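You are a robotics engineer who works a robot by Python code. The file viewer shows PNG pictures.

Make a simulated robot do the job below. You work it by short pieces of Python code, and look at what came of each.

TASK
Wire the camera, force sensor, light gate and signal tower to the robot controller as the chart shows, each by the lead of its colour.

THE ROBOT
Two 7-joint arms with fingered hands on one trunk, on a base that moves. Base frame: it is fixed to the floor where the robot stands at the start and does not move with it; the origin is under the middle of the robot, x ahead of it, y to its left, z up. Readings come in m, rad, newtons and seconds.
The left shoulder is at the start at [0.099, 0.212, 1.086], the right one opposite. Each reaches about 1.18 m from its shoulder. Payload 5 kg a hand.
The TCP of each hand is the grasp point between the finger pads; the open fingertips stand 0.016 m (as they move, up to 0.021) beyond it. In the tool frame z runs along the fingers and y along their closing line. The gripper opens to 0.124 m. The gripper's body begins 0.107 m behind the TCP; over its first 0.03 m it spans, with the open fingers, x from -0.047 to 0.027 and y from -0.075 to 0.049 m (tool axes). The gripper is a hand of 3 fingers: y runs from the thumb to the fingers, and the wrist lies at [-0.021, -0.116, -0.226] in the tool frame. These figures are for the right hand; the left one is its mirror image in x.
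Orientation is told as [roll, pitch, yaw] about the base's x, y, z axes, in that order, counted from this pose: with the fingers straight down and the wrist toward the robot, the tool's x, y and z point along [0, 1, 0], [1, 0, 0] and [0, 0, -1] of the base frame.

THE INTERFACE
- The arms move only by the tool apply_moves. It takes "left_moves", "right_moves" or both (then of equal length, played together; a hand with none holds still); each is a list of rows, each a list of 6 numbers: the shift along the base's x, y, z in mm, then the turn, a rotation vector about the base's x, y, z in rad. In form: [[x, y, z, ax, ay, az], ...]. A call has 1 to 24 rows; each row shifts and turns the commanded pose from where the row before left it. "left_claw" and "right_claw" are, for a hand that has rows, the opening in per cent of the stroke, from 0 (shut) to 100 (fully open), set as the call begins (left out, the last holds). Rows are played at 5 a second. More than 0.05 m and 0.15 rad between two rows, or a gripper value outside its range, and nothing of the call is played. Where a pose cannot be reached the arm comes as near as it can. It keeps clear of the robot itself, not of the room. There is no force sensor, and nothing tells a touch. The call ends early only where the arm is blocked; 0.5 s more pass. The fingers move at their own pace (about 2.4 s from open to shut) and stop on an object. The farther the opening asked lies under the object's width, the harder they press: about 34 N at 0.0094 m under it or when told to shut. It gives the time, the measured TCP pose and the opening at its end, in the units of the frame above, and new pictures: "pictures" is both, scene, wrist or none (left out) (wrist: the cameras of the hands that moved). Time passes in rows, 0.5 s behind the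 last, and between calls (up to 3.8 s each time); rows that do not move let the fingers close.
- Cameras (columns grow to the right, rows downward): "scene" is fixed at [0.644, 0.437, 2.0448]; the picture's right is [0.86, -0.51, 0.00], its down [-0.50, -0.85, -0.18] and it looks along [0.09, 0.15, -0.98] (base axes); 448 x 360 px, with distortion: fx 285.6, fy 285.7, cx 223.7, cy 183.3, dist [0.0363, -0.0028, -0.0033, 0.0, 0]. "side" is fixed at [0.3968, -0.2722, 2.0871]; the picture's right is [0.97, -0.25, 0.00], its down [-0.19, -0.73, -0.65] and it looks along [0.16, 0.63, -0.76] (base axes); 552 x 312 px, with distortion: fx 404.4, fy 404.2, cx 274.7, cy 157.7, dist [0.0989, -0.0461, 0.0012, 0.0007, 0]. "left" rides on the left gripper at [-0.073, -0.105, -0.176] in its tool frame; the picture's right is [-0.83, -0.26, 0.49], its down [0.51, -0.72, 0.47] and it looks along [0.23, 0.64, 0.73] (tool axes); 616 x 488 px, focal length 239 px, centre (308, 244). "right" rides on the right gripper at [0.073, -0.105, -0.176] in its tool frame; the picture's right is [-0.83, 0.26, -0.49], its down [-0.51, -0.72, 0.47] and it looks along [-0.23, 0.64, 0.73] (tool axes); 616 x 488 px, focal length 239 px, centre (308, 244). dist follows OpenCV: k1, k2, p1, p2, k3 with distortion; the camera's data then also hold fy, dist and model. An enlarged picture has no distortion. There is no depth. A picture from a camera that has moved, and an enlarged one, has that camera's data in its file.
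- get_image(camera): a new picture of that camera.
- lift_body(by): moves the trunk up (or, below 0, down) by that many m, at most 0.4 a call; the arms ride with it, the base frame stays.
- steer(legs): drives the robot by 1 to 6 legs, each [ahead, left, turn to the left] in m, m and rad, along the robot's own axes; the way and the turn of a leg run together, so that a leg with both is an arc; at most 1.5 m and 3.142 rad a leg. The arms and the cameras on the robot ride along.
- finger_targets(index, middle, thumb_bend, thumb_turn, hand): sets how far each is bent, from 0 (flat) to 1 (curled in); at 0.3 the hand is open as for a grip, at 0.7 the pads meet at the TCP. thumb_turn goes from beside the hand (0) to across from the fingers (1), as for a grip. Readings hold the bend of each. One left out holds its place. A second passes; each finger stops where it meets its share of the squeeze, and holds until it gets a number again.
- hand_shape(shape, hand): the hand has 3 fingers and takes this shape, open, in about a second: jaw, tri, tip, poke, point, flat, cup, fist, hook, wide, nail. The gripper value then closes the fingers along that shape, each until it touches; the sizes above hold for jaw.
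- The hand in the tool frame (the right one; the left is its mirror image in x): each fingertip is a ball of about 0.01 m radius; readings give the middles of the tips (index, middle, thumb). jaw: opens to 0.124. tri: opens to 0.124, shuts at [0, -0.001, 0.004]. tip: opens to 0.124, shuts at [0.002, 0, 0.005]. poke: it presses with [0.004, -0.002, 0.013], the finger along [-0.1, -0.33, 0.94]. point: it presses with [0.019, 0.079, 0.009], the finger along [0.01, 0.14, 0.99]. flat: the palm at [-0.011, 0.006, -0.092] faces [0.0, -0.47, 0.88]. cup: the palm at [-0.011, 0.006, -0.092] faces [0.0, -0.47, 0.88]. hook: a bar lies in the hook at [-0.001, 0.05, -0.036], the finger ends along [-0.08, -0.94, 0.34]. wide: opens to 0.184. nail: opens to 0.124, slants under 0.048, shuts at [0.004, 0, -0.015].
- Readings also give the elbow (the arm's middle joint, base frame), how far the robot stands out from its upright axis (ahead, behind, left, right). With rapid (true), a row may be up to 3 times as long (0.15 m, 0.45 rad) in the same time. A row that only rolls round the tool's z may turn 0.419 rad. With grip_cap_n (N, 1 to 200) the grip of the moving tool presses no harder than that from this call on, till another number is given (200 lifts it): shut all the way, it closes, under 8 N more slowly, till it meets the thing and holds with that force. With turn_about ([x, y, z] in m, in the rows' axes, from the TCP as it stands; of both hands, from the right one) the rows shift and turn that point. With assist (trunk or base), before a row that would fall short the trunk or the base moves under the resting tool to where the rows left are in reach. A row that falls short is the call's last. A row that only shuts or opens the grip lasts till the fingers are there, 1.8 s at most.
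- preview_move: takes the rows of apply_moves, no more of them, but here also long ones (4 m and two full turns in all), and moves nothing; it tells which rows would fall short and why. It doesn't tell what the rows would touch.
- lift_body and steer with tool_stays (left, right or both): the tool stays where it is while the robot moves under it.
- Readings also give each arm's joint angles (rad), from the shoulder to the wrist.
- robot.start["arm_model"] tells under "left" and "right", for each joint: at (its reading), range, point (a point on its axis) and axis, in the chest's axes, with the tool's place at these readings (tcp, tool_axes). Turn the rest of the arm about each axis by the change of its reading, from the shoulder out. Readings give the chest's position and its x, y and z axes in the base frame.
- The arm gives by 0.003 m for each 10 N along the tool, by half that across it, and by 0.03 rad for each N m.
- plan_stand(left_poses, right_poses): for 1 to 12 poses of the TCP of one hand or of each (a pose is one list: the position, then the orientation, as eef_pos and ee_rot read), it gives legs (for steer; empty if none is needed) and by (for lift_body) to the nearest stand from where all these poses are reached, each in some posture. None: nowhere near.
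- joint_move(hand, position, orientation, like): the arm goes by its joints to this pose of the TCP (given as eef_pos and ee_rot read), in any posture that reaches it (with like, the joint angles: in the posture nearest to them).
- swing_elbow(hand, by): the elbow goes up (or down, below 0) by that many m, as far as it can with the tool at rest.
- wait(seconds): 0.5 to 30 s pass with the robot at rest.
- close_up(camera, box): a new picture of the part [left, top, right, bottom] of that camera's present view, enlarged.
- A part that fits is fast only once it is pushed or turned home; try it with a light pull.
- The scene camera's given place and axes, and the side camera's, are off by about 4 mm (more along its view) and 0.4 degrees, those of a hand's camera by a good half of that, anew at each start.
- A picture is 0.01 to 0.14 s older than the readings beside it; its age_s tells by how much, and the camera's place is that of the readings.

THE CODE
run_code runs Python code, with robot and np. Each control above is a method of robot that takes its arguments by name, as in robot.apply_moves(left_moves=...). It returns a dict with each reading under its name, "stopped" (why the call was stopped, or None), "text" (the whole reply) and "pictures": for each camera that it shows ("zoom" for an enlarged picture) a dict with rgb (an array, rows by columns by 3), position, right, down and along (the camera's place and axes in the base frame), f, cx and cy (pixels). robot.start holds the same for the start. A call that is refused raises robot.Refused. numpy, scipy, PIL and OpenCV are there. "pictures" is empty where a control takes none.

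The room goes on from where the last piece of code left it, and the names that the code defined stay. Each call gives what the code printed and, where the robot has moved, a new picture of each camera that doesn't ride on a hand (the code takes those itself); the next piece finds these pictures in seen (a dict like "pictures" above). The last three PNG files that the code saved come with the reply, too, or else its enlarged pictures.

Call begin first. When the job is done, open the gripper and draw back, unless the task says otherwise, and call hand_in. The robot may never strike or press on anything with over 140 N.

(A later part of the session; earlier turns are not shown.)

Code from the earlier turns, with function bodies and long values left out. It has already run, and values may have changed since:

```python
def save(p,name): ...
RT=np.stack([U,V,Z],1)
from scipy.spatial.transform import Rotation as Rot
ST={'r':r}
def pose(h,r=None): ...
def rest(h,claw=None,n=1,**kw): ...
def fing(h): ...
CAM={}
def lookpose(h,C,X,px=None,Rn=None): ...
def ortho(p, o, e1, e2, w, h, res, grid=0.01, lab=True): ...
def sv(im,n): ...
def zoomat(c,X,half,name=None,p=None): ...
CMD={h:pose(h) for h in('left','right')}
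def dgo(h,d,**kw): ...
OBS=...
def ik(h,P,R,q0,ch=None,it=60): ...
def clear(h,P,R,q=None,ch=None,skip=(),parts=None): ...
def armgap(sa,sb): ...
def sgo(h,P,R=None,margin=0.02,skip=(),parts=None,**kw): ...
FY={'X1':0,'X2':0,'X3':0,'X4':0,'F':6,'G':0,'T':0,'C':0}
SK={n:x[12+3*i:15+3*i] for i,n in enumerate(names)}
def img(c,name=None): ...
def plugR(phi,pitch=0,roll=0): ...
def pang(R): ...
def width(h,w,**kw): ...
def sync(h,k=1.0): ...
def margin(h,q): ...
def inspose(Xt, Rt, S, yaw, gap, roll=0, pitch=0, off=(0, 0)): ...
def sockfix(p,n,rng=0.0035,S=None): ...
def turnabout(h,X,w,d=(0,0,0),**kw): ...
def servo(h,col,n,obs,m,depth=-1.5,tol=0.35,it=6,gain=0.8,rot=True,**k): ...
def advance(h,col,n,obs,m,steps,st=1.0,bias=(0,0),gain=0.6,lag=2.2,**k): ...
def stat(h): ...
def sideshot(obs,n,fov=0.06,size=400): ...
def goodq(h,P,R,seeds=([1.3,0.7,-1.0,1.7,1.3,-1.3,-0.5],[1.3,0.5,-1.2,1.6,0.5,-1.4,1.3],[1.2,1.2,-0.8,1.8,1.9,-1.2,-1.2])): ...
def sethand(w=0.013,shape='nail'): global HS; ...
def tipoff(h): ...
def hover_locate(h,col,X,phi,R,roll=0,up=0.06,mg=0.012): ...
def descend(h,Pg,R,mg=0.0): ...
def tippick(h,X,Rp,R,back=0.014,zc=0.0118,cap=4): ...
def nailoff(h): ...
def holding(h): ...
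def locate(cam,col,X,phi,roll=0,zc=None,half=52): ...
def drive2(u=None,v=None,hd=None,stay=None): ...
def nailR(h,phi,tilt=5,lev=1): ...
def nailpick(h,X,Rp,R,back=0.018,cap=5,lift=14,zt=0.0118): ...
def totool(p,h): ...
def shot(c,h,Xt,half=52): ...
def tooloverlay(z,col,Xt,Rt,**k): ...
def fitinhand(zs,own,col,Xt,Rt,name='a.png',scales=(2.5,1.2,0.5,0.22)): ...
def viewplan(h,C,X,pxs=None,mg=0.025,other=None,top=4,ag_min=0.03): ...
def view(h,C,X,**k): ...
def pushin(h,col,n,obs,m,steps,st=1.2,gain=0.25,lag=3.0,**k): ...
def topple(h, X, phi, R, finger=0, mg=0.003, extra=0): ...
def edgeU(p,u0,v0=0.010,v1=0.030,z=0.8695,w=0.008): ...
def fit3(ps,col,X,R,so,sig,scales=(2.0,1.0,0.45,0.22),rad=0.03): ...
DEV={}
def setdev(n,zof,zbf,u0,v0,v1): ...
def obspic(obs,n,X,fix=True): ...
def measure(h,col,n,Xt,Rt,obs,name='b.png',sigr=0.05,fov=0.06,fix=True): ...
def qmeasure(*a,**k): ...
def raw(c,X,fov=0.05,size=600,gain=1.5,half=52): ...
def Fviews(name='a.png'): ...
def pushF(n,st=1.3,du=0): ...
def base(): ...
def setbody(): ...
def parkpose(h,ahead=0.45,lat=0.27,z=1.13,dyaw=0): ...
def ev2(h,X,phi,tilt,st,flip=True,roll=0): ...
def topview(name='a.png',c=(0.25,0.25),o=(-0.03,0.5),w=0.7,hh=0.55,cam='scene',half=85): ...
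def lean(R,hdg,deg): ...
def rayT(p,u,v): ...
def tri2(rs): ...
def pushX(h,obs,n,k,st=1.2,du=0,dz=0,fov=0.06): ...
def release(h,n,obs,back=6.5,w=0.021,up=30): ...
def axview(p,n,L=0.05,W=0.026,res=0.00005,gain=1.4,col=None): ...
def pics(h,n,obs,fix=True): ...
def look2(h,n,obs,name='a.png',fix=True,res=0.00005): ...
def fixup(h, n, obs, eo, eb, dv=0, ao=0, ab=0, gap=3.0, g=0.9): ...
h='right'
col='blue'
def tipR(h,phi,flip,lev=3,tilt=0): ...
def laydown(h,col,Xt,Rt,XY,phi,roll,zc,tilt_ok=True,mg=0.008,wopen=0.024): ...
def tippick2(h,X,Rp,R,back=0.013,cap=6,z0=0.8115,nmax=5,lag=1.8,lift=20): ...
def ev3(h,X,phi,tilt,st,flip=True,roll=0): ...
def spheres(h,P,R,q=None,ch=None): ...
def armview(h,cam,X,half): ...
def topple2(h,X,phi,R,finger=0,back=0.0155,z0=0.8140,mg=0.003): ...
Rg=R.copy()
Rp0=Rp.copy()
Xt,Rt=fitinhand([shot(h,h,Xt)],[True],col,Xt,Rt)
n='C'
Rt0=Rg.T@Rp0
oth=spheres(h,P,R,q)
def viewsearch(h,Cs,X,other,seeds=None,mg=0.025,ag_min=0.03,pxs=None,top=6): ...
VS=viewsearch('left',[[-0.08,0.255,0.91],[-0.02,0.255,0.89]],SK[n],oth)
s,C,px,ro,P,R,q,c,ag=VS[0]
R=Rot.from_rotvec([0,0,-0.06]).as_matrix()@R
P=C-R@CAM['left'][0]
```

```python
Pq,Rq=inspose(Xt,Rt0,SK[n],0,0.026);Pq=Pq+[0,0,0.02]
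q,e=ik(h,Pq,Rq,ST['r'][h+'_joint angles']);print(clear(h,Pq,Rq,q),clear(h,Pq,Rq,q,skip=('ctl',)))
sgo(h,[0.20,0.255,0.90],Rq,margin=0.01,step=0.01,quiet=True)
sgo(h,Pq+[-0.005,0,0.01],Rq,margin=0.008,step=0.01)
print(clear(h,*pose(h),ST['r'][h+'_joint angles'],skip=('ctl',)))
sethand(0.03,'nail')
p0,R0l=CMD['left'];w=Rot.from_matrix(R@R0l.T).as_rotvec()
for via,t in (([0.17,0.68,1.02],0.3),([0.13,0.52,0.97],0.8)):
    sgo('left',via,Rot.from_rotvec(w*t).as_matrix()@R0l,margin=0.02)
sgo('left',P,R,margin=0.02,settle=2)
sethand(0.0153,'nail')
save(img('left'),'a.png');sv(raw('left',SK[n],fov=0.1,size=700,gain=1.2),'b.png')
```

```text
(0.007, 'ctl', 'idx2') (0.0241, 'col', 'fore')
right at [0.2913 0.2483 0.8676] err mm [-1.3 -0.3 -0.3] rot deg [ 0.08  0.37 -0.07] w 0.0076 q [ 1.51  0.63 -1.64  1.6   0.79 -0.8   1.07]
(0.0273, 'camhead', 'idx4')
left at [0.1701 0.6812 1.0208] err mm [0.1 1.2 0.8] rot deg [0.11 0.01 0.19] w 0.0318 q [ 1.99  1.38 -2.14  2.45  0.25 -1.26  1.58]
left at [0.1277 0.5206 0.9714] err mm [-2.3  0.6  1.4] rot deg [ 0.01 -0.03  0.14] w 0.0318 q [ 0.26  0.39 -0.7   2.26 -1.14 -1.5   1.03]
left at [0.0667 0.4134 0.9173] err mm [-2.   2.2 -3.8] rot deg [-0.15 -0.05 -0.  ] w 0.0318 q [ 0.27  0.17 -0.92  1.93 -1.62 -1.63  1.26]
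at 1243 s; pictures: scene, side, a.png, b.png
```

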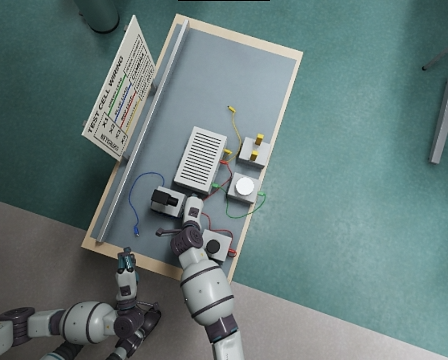

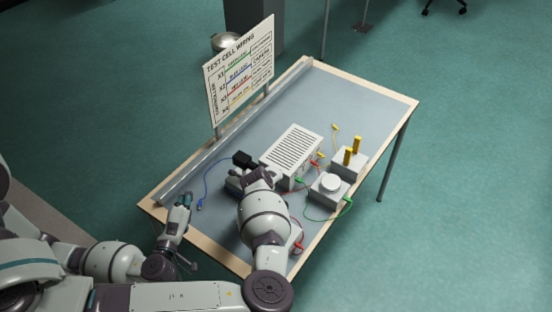

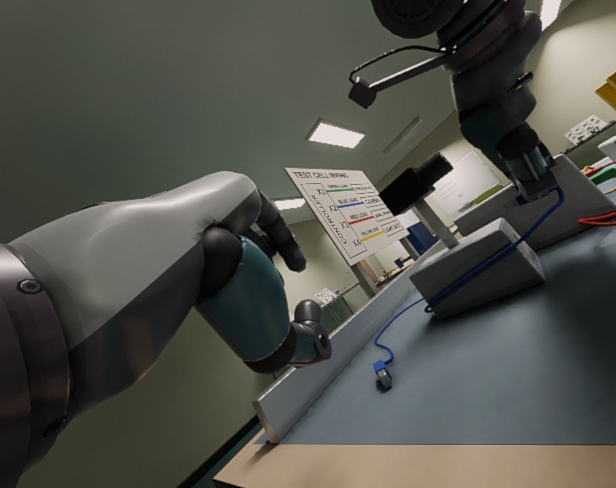

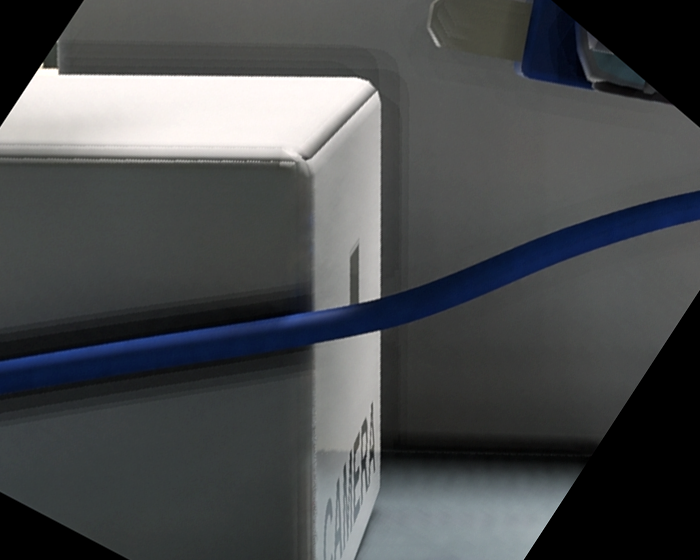

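```python
rest(h,0,3,grip_cap_n=16);fing(h)
Xt,Rt=fitinhand([shot(h,h,Xt),shot('left',h,Xt)],[True,False],col,np.array([0.019,-0.003,-0.008]),Rt0)
zz=zoomat(h,SK[n]+[0.0,0.02,0.02],120)
a=ortho(zz,[0.23,0.38,0.8695],[1,0,0],[0,-1,0],0.13,0.11,0.0002)
sv(a,'b.png');print(edgeU(zoomat(h,[0.34,0.305,0.8695],52),0.3402,0.297,0.315))
```

```text
nail 0.0072 [0.74, 1.0, 0.5, 1.0] [[0.0061, 0.0138, -0.014], [-0.013, -0.0018, -0.0707], [0.0031, -0.0173, -0.0166]]
[19.2124 -3.8915 -9.6466] (274, 0.34, array([-0. , -0. ,  0.2, -0.3]))
[[ 0.9973 -0.0275  0.0675]
 [-0.0299 -0.9989  0.0352]
 [ 0.0664 -0.0371 -0.9971]]
(np.float64(0.3410949872704087), np.float32(51.578403))
at 1243 s; pictures: scene, side, a.png, b.png
```

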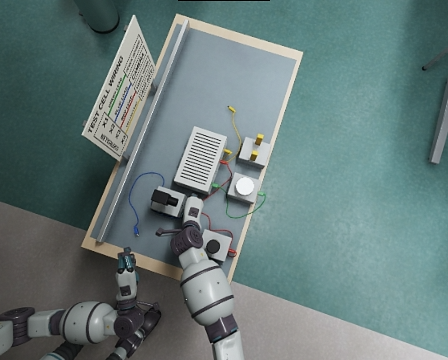

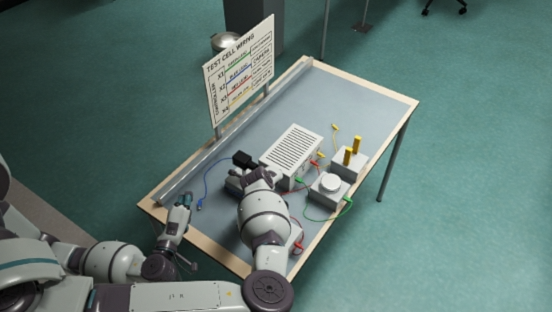

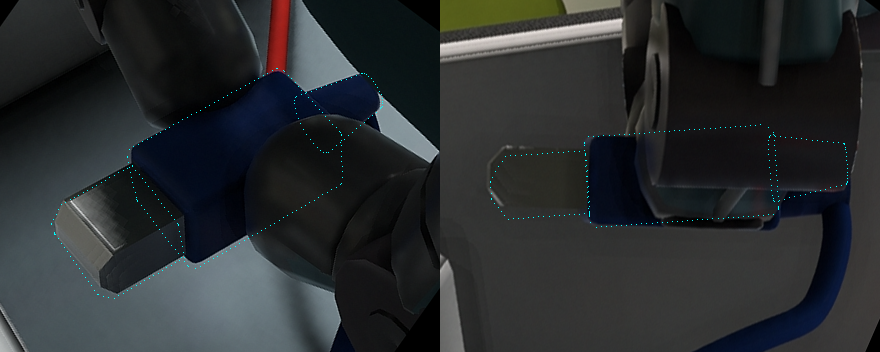

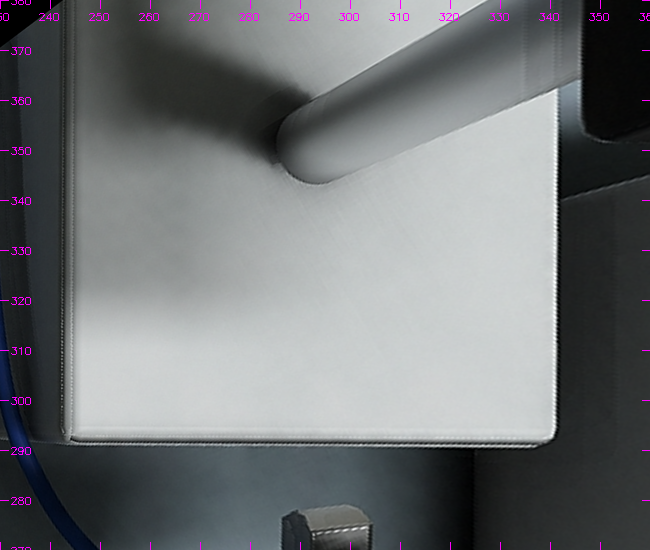

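```python
FY['C']=-0.6
pl=img('left');z=zoomat('left',[0.29,0.28,0.93],110)
a=ortho(z,[0.292,0.36,1.03],[0,-1,0],[0,0,-1],0.19,0.2,0.00022);sv(np.clip(a*1.6,0,255).astype(np.uint8),'a.png')
P,Rr=pose(h);X=P+Rr@Xt;print(X,pang(Rr@Rt),Rr)
a=ortho(zoomat('left',X,52),[X[0],X[1]+0.02,X[2]+0.014],[0,-1,0],[0,0,-1],0.06,0.028,0.00006,grid=0.005);sv(np.clip(a*2.2,0,255).astype(np.uint8),'b.png')
```

```text
[0.2877 0.2668 0.8803] [91.8  4.2  1.2] [[-0.0031  0.9999  0.0117]
 [ 0.9901  0.0014  0.1405]
 [ 0.1405  0.012  -0.99  ]]
at 1243 s; pictures: a.png, b.png
```

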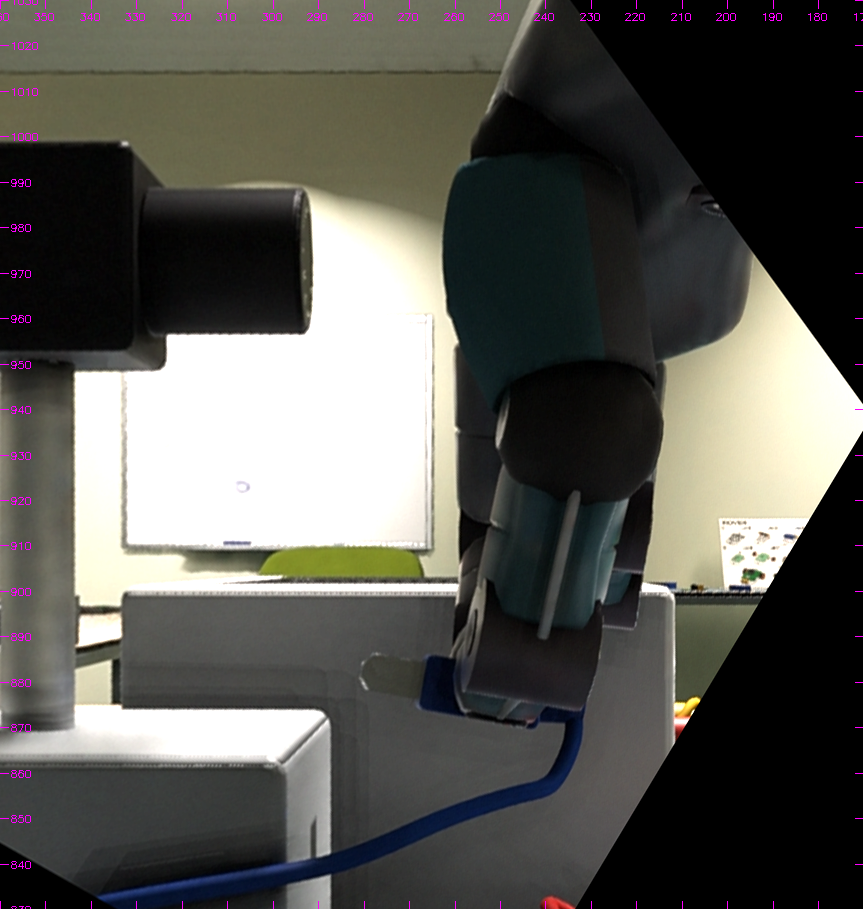

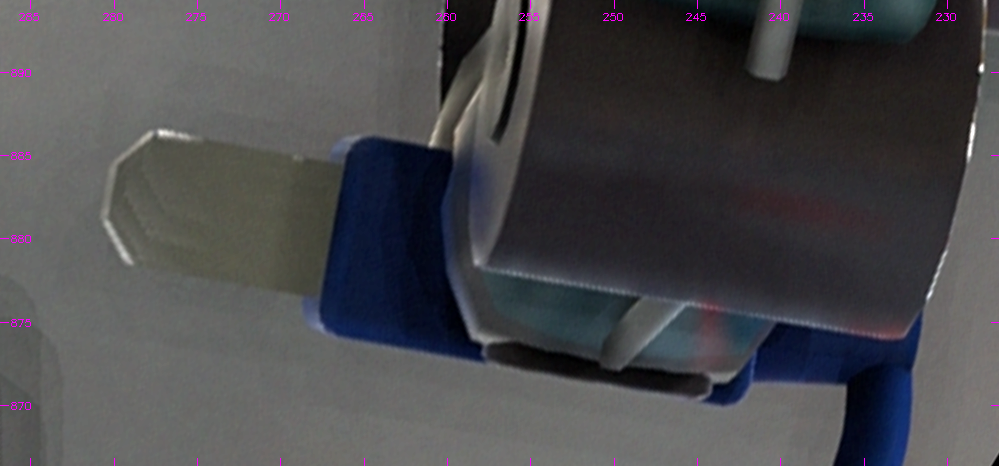

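```python
Rt=Rr.T@plugR(91.0,9.3,1.0);Xt=Rr.T@(np.array([X[0],0.2668,0.8800])-P)
OBS['camhead']=('box',[0.2915,0.357,0.974],[0.022,0.030,0.025],0);OBS['lens']=('box',[0.2915,0.31,0.973],[0.014,0.0175,0.015],0)
for gap in (0.018,0.006):
    Pq,Rq=inspose(Xt,Rt,SK[n],FY[n],gap,pitch=3.0);q,e=ik(h,Pq,Rq,ST['r'][h+'_joint angles']);print(gap,clear(h,Pq,Rq,q),clear(h,Pq,Rq,q,skip=('ctl','cam')))
Pq,Rq=inspose(Xt,Rt,SK[n],FY[n],0.019,pitch=3.0,off=(0,-0.0007))
sgo(h,Pq+[0,-0.002,0.012],Rq,margin=0.003,step=0.005,settle=1,quiet=True);sync(h)
sgo(h,Pq,Rq,margin=0.003,step=0.003,settle=2)
zb=zoomat('left',SK[n]+[0,-0.01,0],52);zbf,d,s=sockfix(zb,n);print('obs',d,s)
DEV[n]=dict(u=SK[n][0]+0.0481,v=(0.297,0.315),pose={k:zbf[k] for k in('position','right','down','along')})
look2(h,n,'left',fix=False)
```

```text
0.018 (0.0093, 'ctl', 'idx2') (0.0105, 'lens', 'palm')
0.006 (-0.0015, 'lens', 'palm') (-0.0015, 'lens', 'palm')
right at [0.2957 0.2526 0.8368] err mm [ 0.2 -1.2  2.7] rot deg [-0.02 -0.05 -0.15] w 0.0072 q [ 1.48  0.57 -1.67  1.57  0.64 -0.87  1.16]
obs [ 1.2 -0.5] 0.23
edge 0.3394
meas-cmd [ 0.2 -1.2  2.7] [0.2957 0.2526 0.8368]
at 1246 s; pictures: scene, side, a.png
```

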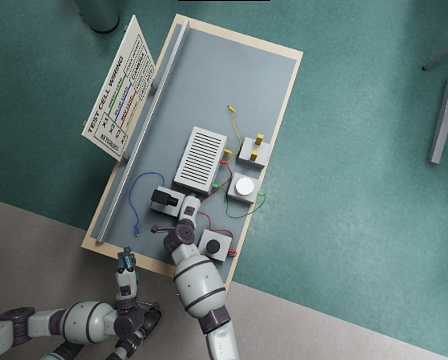

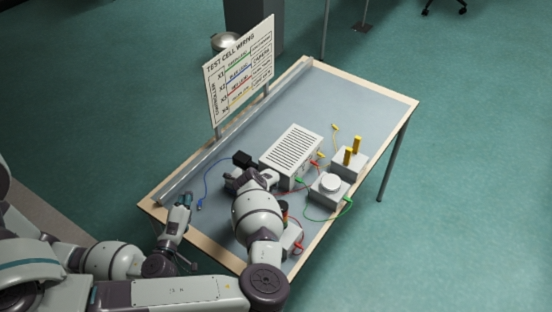

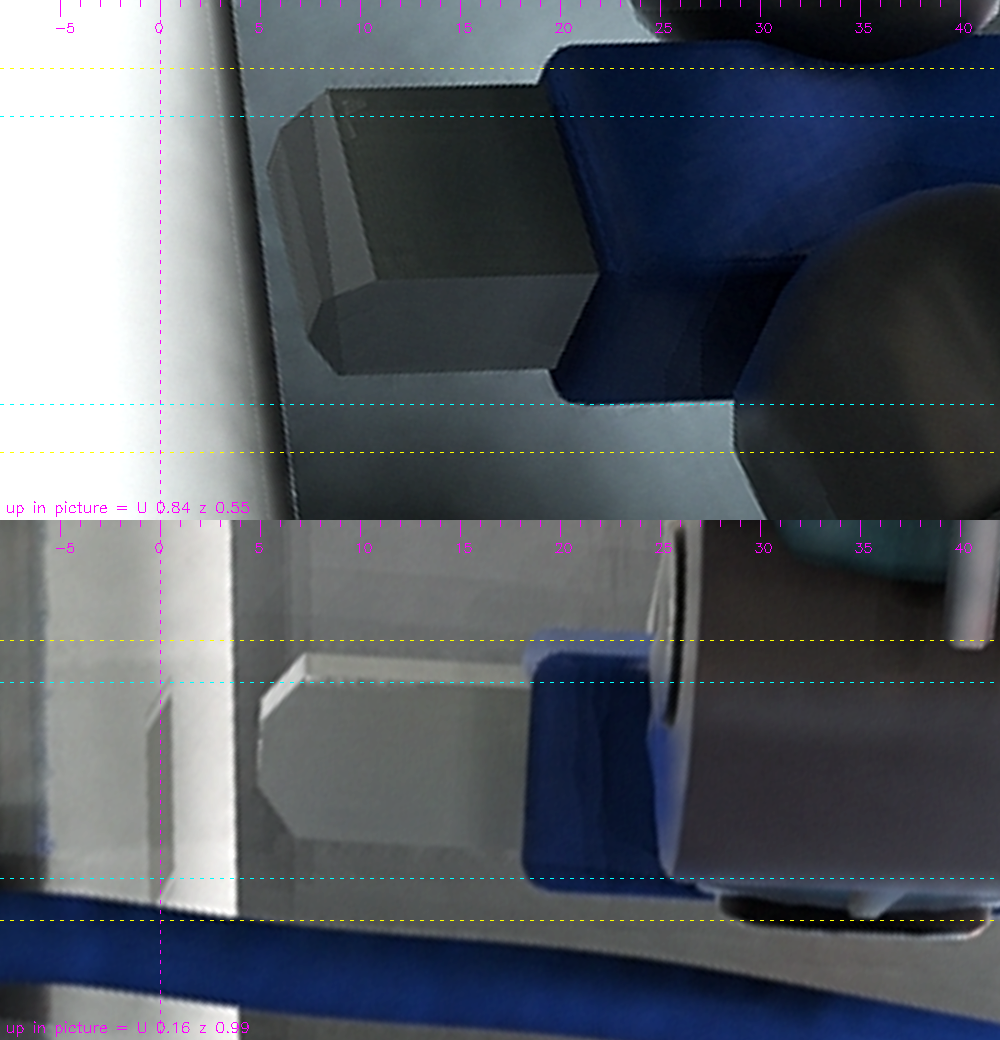

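```python
DEV[n]['pose']['position']=np.array(DEV[n]['pose']['position'])+RT@np.array([0,0,0.001])
fixup(h,n,'left',1.4,2.7,dv=2.3,gap=5,g=0.75)
look2(h,n,'left',fix=False)
```

```text
off [-0.08  2.75] ang [0. 0.]
edge 0.3404
meas-cmd [-0.1  0.5 -0.1] [0.2956 0.2565 0.832 ]
at 1247 s; pictures: scene, side, a.png
```

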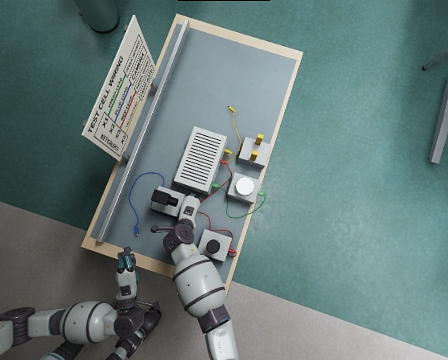

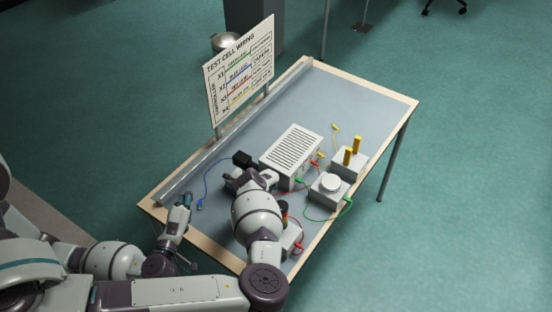

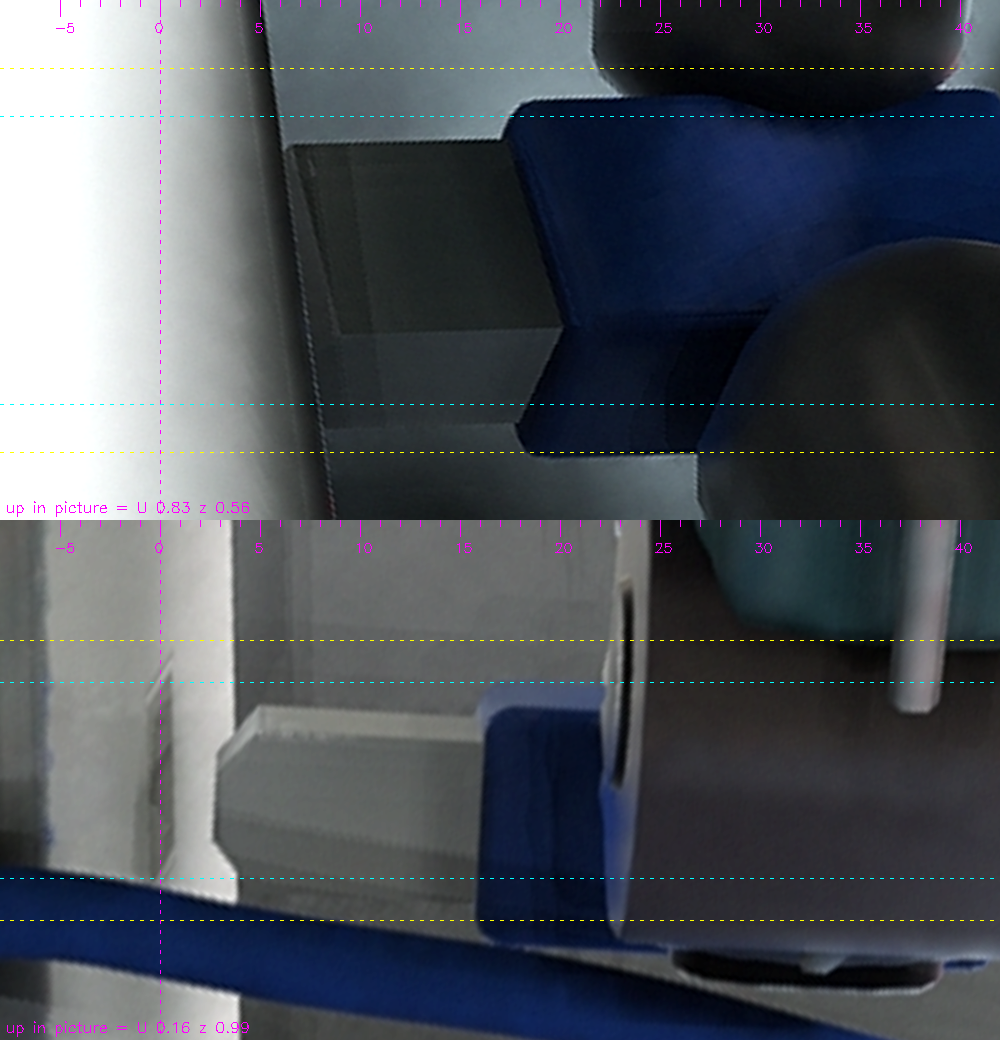

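```python
fixup(h,n,'left',-1.35,-1.4,dv=0.8,ao=-2.7,ab=-0.4,gap=3,g=0.8)
look2(h,n,'left',fix=False)
```

```text
off [-0.77 -1.29] ang [-3.3  0.1]
edge 0.3422
meas-cmd [-0.8 -1.1  0.3] [0.2936 0.2556 0.8335]
at 1248 s; pictures: scene, side, a.png
```

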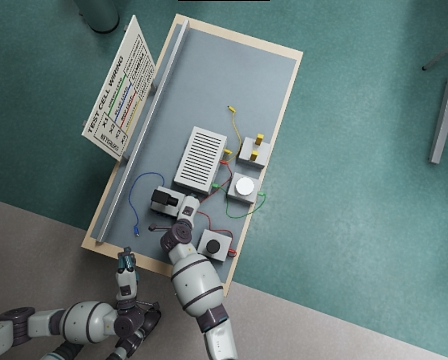

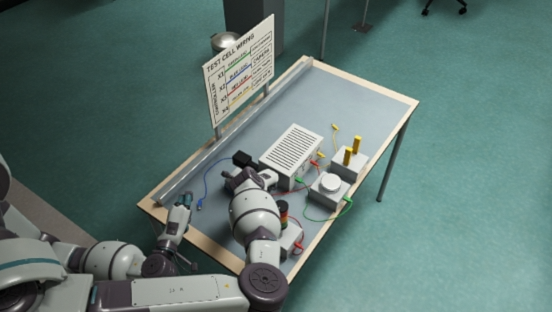

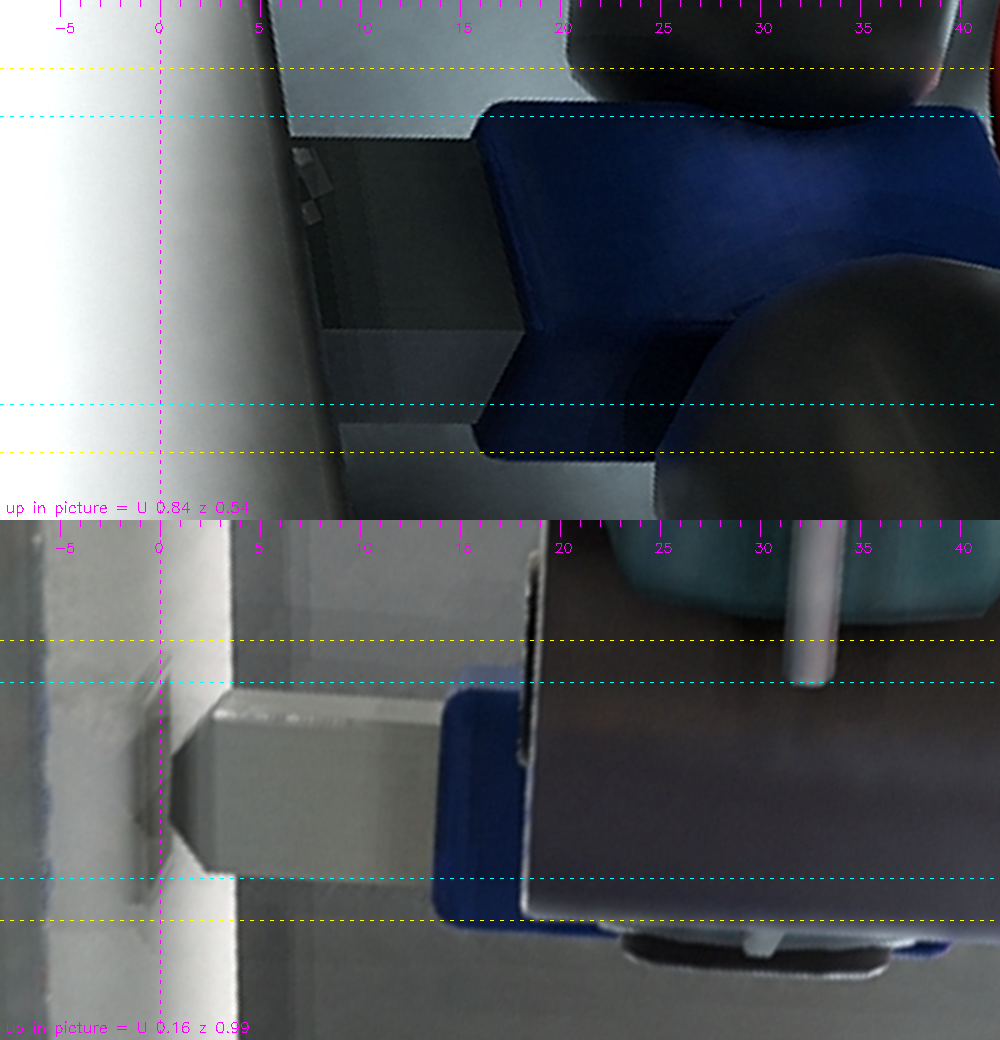

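```python
dgo(h,[0.9,0.5,0.3],step=0.002,quiet=True);dgo(h,[0,1.5,0],step=0.002,quiet=True)
look2(h,n,'left',fix=False,res=0.00006)
```

```text
edge 0.3404
meas-cmd [0.9 0.3 2.6] [0.2962 0.2589 0.8361]
at 1249 s; pictures: scene, side, a.png
```

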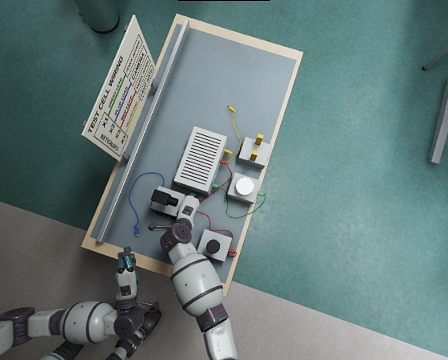

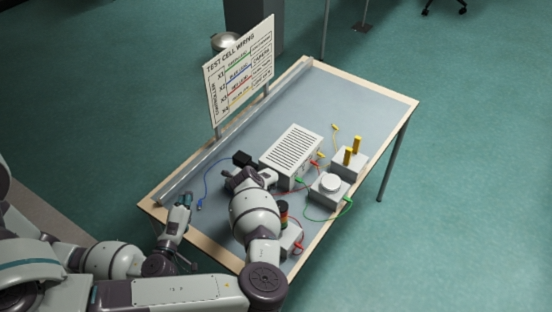

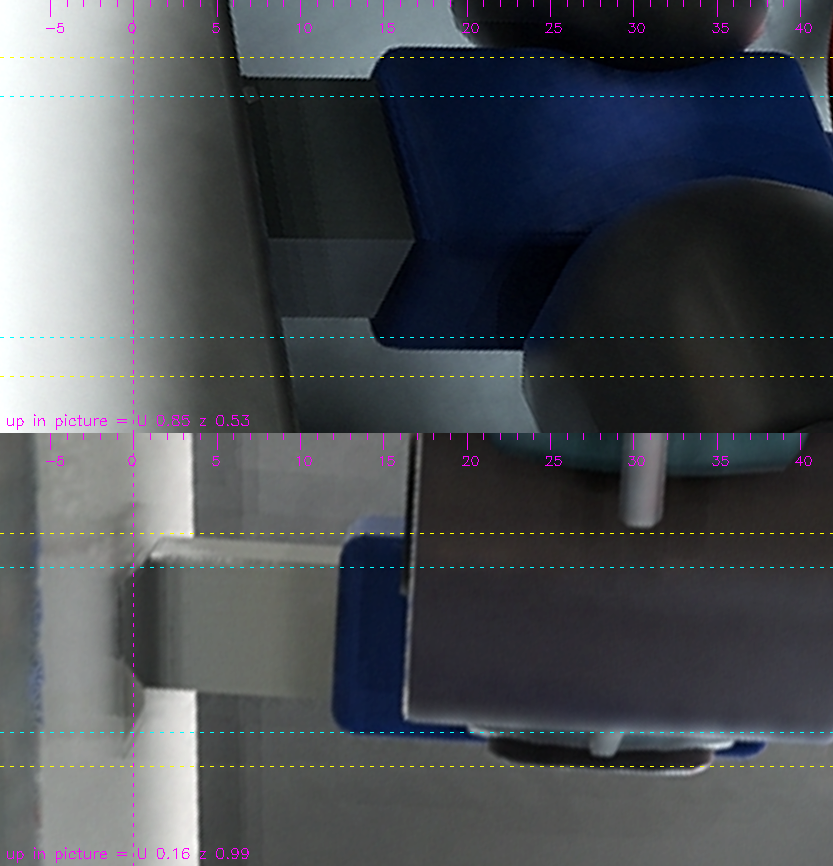

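```python
dgo(h,[0,0,-1.0],step=0.002,quiet=True)
look2(h,n,'left',fix=False,res=0.00006)
```

```text
edge 0.341
meas-cmd [ 1.3 -0.1  2.6] [0.2966 0.2585 0.8351]
at 1249 s; pictures: scene, side, a.png
```

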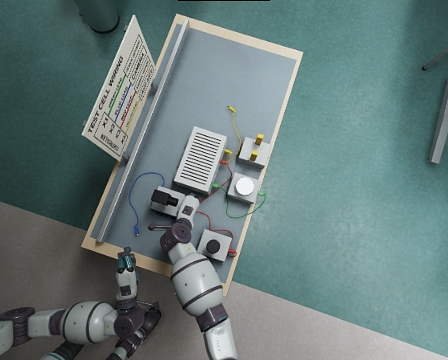

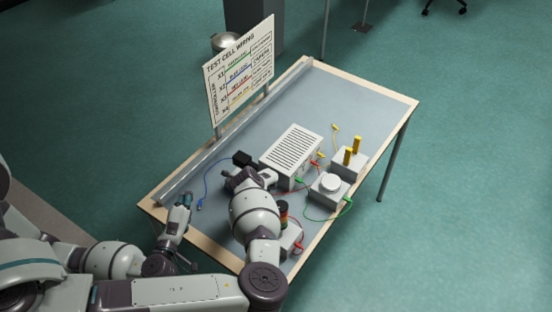

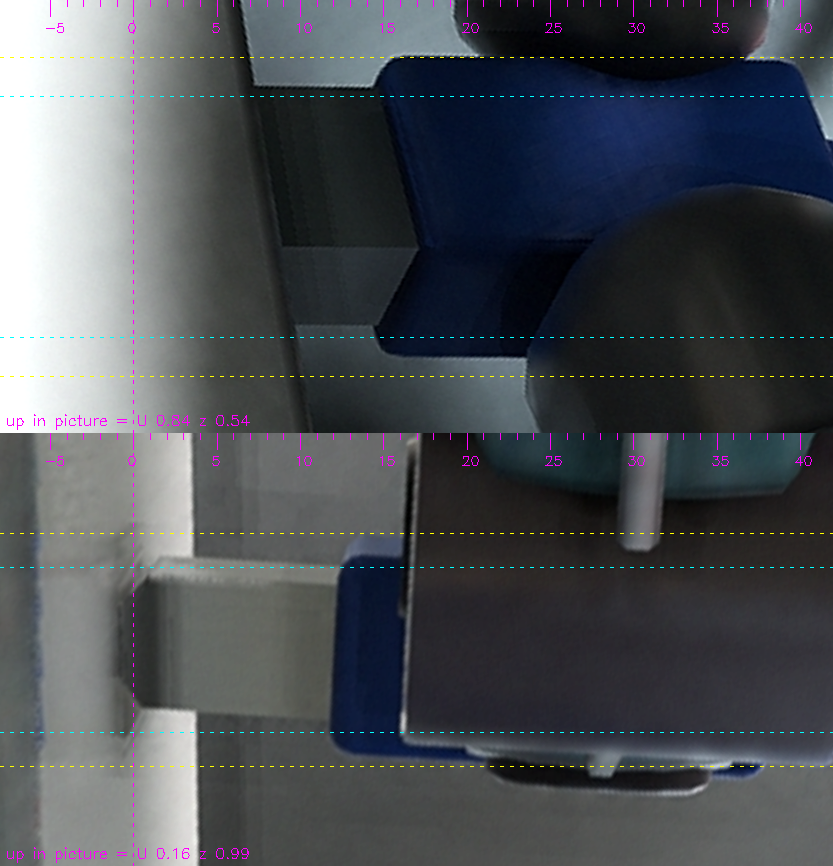

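```python
dgo(h,[0,0.5,-0.8],step=0.002,quiet=True)
for j in range(2): dgo(h,[0,1.3,0],step=0.002,quiet=True)
look2(h,n,'left',fix=False,res=0.00006)
def lensview(name='b.png'):
    z=zoomat('left',[0.29,0.28,0.96],60);a=ortho(z,[0.292,0.33,1.01],[0,-1,0],[0,0,-1],0.10,0.08,0.00016);sv(np.clip(a*1.6,0,255).astype(np.uint8),name)
lensview()
```

```text
edge 0.3403
meas-cmd [ 0.6 -1.4  1.4] [0.2959 0.2604 0.8331]
at 1251 s; pictures: scene, side, a.png, b.png
```

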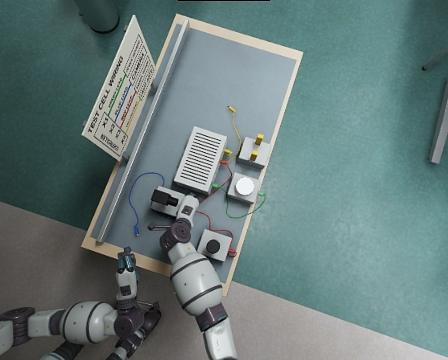

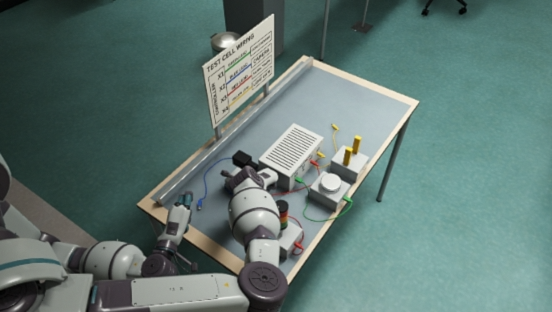

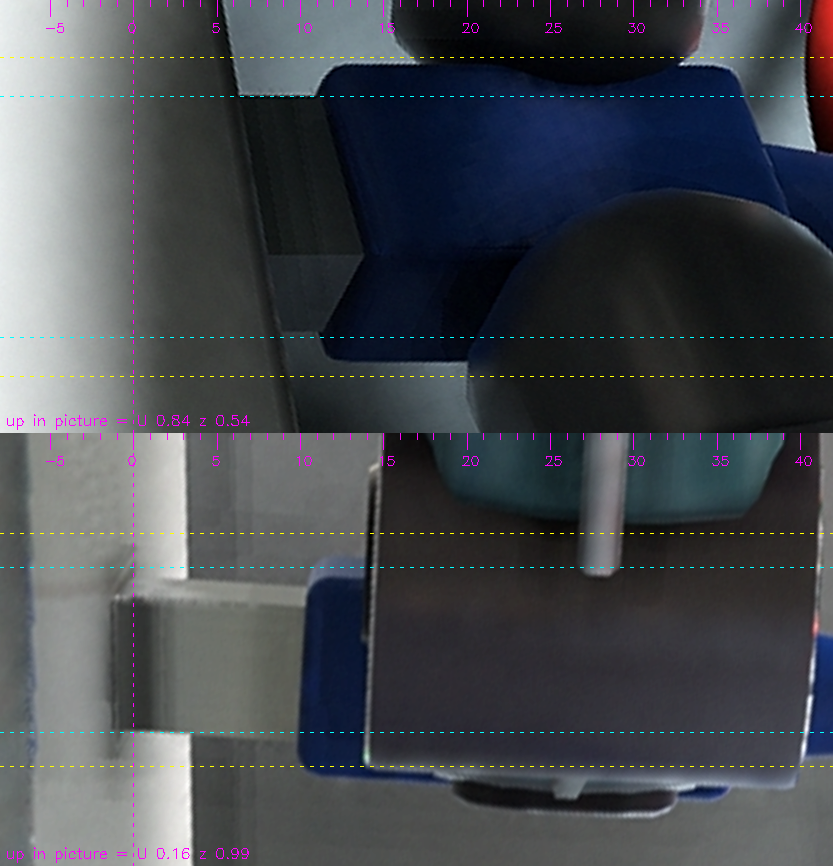

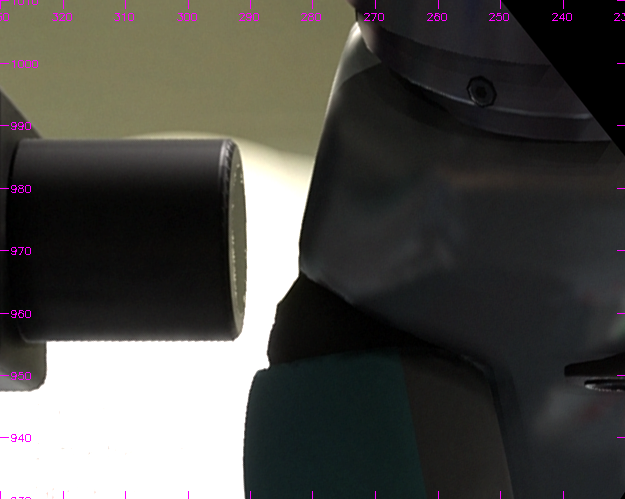

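```python
for j in range(4): dgo(h,[0,1.3,0.1],step=0.002,quiet=True)
look2(h,n,'left',fix=False,res=0.00006);lensview()
```

```text
edge 0.3416
meas-cmd [ 0.4 -3.7  1.6] [0.2957 0.2633 0.8337]
at 1253 s; pictures: scene, side, a.png, b.png
```

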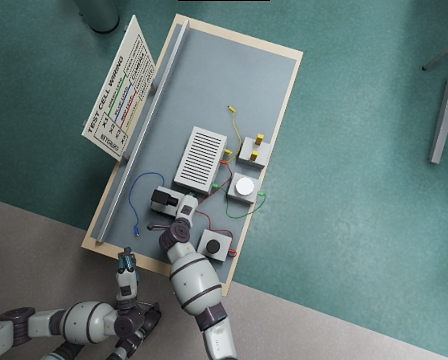

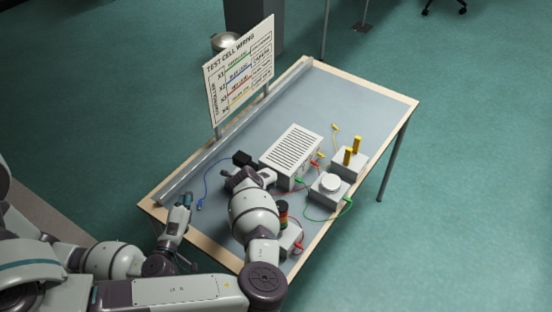

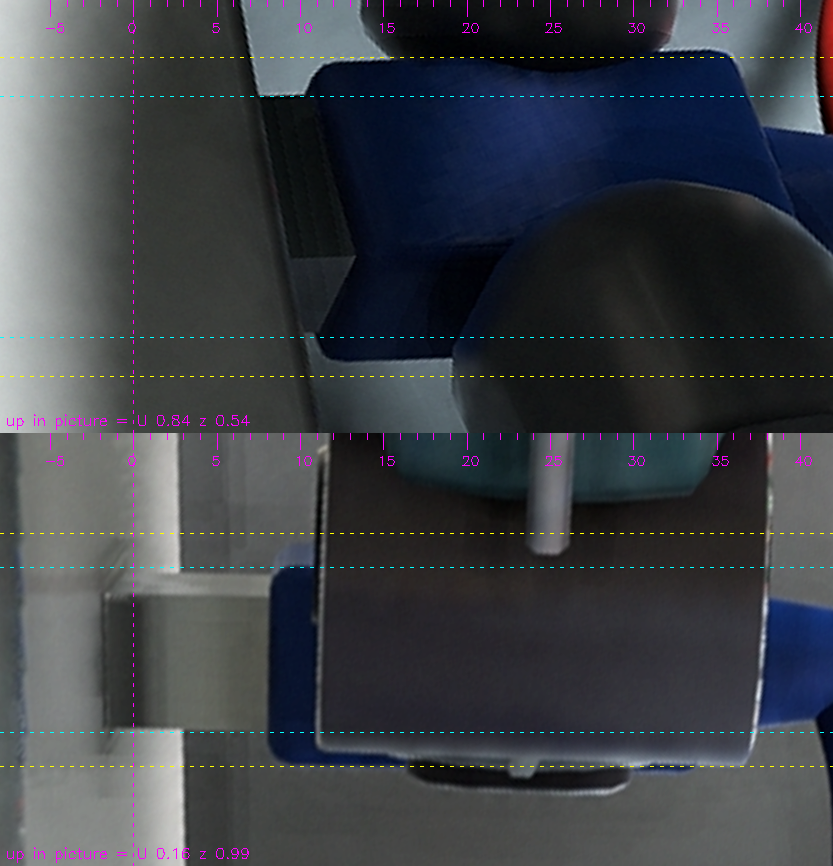

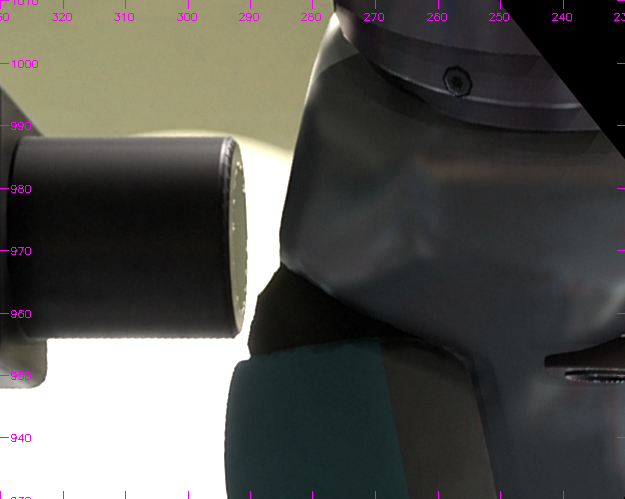

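```python
pin_=SK[n]+[0,-0.025,0]
turnabout(h,pin_,np.array([np.radians(3),0,0]),np.array([-0.6,0,-0.3]),step=0.002,astep=0.02,settle=1,quiet=True)
rest(h,0,2,grip_cap_n=22)
for j in range(2): dgo(h,[0,1.2,0],step=0.002,quiet=True)
look2(h,n,'left',fix=False,res=0.00006);lensview()
```

```text
edge 0.3399
meas-cmd [ 1.2 -4.1  3.2] [0.2959 0.2659 0.8348]
at 1255 s; pictures: scene, side, a.png, b.png
```

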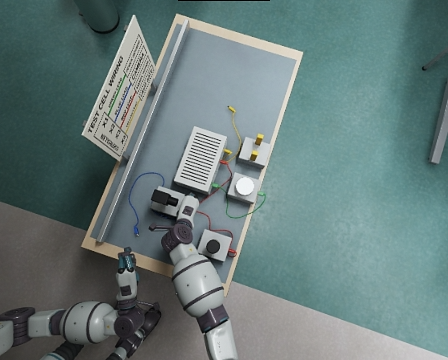

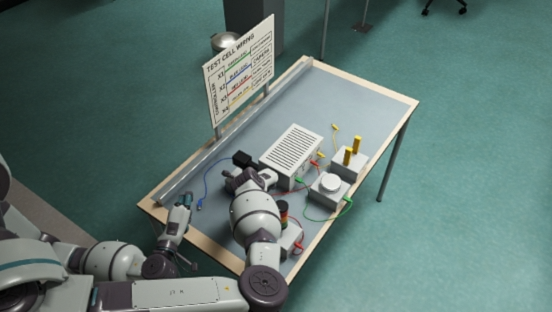

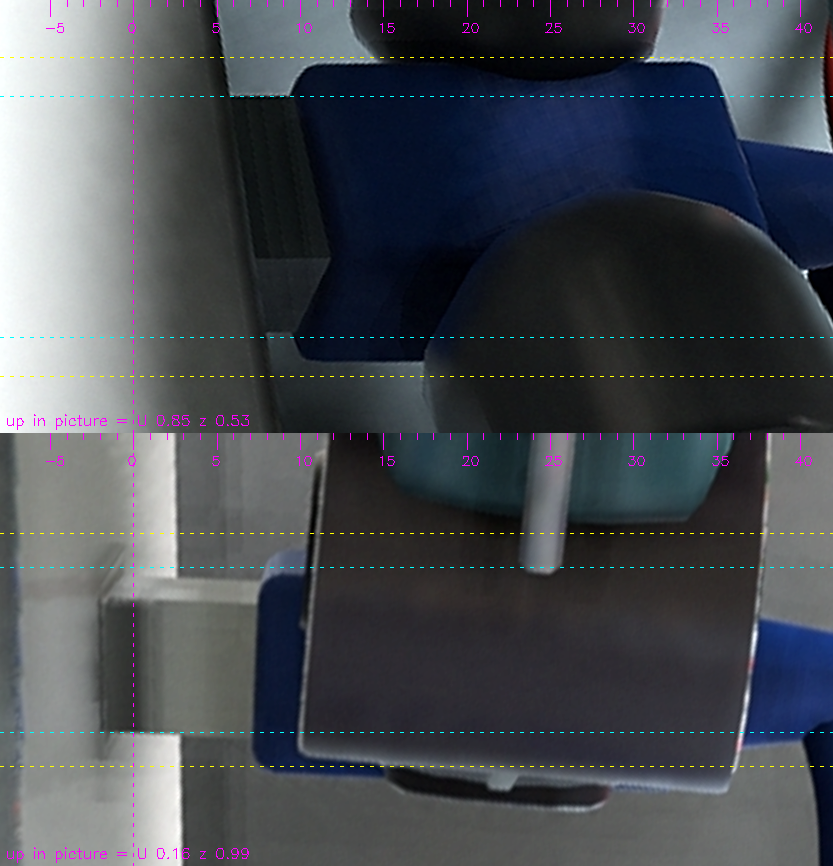

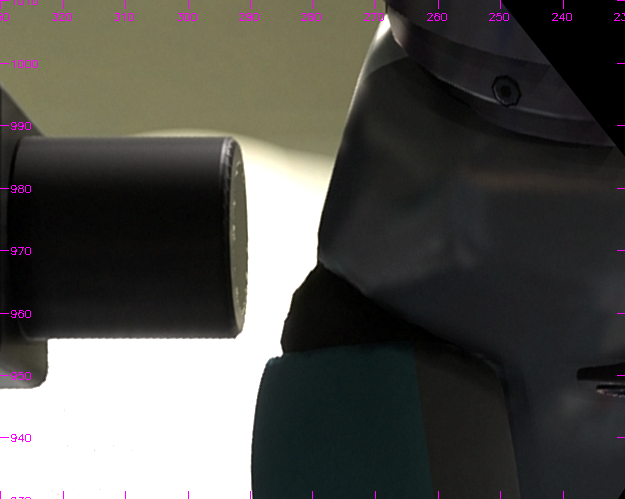

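```python
dgo(h,[0.4,0,2.2],step=0.002,quiet=True);print(((pose(h)[0]-CMD[h][0])*1000).round(1))
dgo(h,[0,1.0,0],step=0.002,quiet=True)
look2(h,n,'left',fix=False,res=0.00006)
```

```text
[-0.3 -4.3  0.6]
edge 0.3418
meas-cmd [ 0.1 -4.9  0.4] [0.2952 0.2661 0.8342]
at 1256 s; pictures: scene, side, a.png
```

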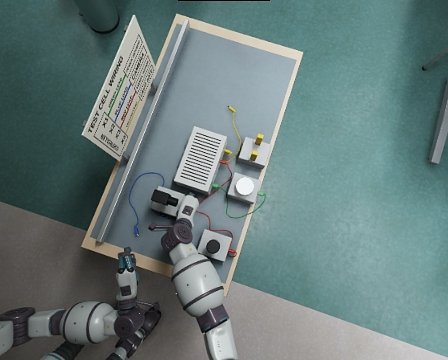

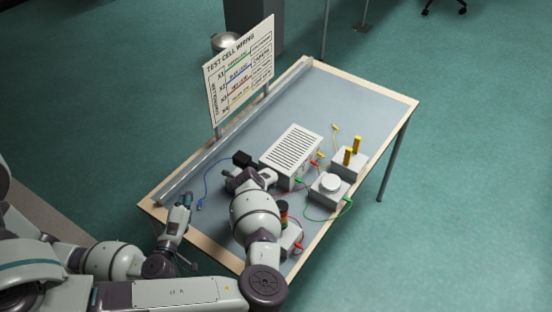

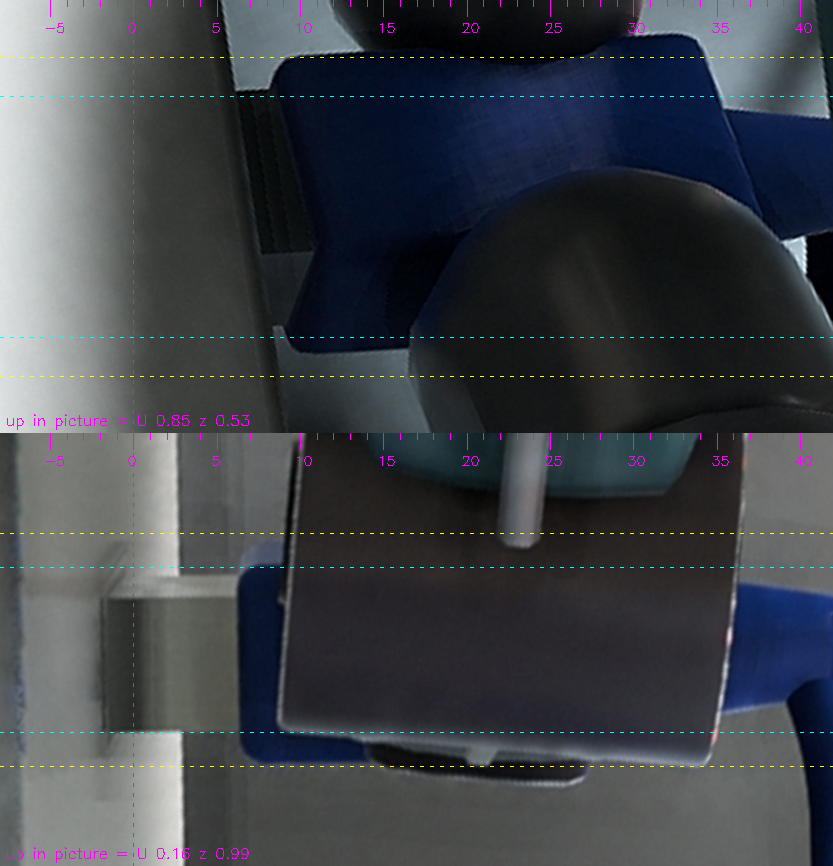

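```python
dgo(h,[-0.5,-4.3,-0.6],step=0.002,quiet=True);print(((pose(h)[0]-CMD[h][0])*1000).round(1))
width(h,0.027)
a=raw('left',SK[n]+[0,-0.018,0],fov=0.06,size=500,gain=1.4)
dgo(h,[0,-4,18],step=0.004,quiet=True);dgo(h,[-4,-8,25],step=0.006,quiet=True,settle=1)
sv(np.hstack([a,raw('left',SK[n]+[0,-0.018,0],fov=0.06,size=500,gain=1.4)]),'b.png')
sethand(0.026,'tip')
Xp=SK[n]+[0,-0.0077-0.017,0.0]
for tl in (6,10,14,18):
    R=tipR(h,90,True,tilt=tl,lev=2);Pg=Xp-R@tipoff(h);q,e=ik(h,Pg,R,ST['r'][h+'_joint angles']);print(tl,clear(h,Pg,R,q),clear(h,Pg,R,q,skip=('cam','lens','ctl')),clear(h,Pg,R,q,skip=('cam','col','ctl')))
```

```text
[-0.3 -1.6  0.6]
6 (0.0075, 'cam', 'idx1') (0.0322, 'col', 'fore') (0.0088, 'lens', 'palm')
10 (0.0083, 'cam', 'idx1') (0.0213, 'col', 'fore') (0.0175, 'lens', 'palm')
14 (0.0083, 'col', 'fore') (0.0083, 'col', 'fore') (0.026, 'lens', 'palm')
18 (-0.0072, 'col', 'fore') (-0.0072, 'col', 'fore') (0.033, 'table', 'tips')
at 1262 s; pictures: scene, side, b.png
```

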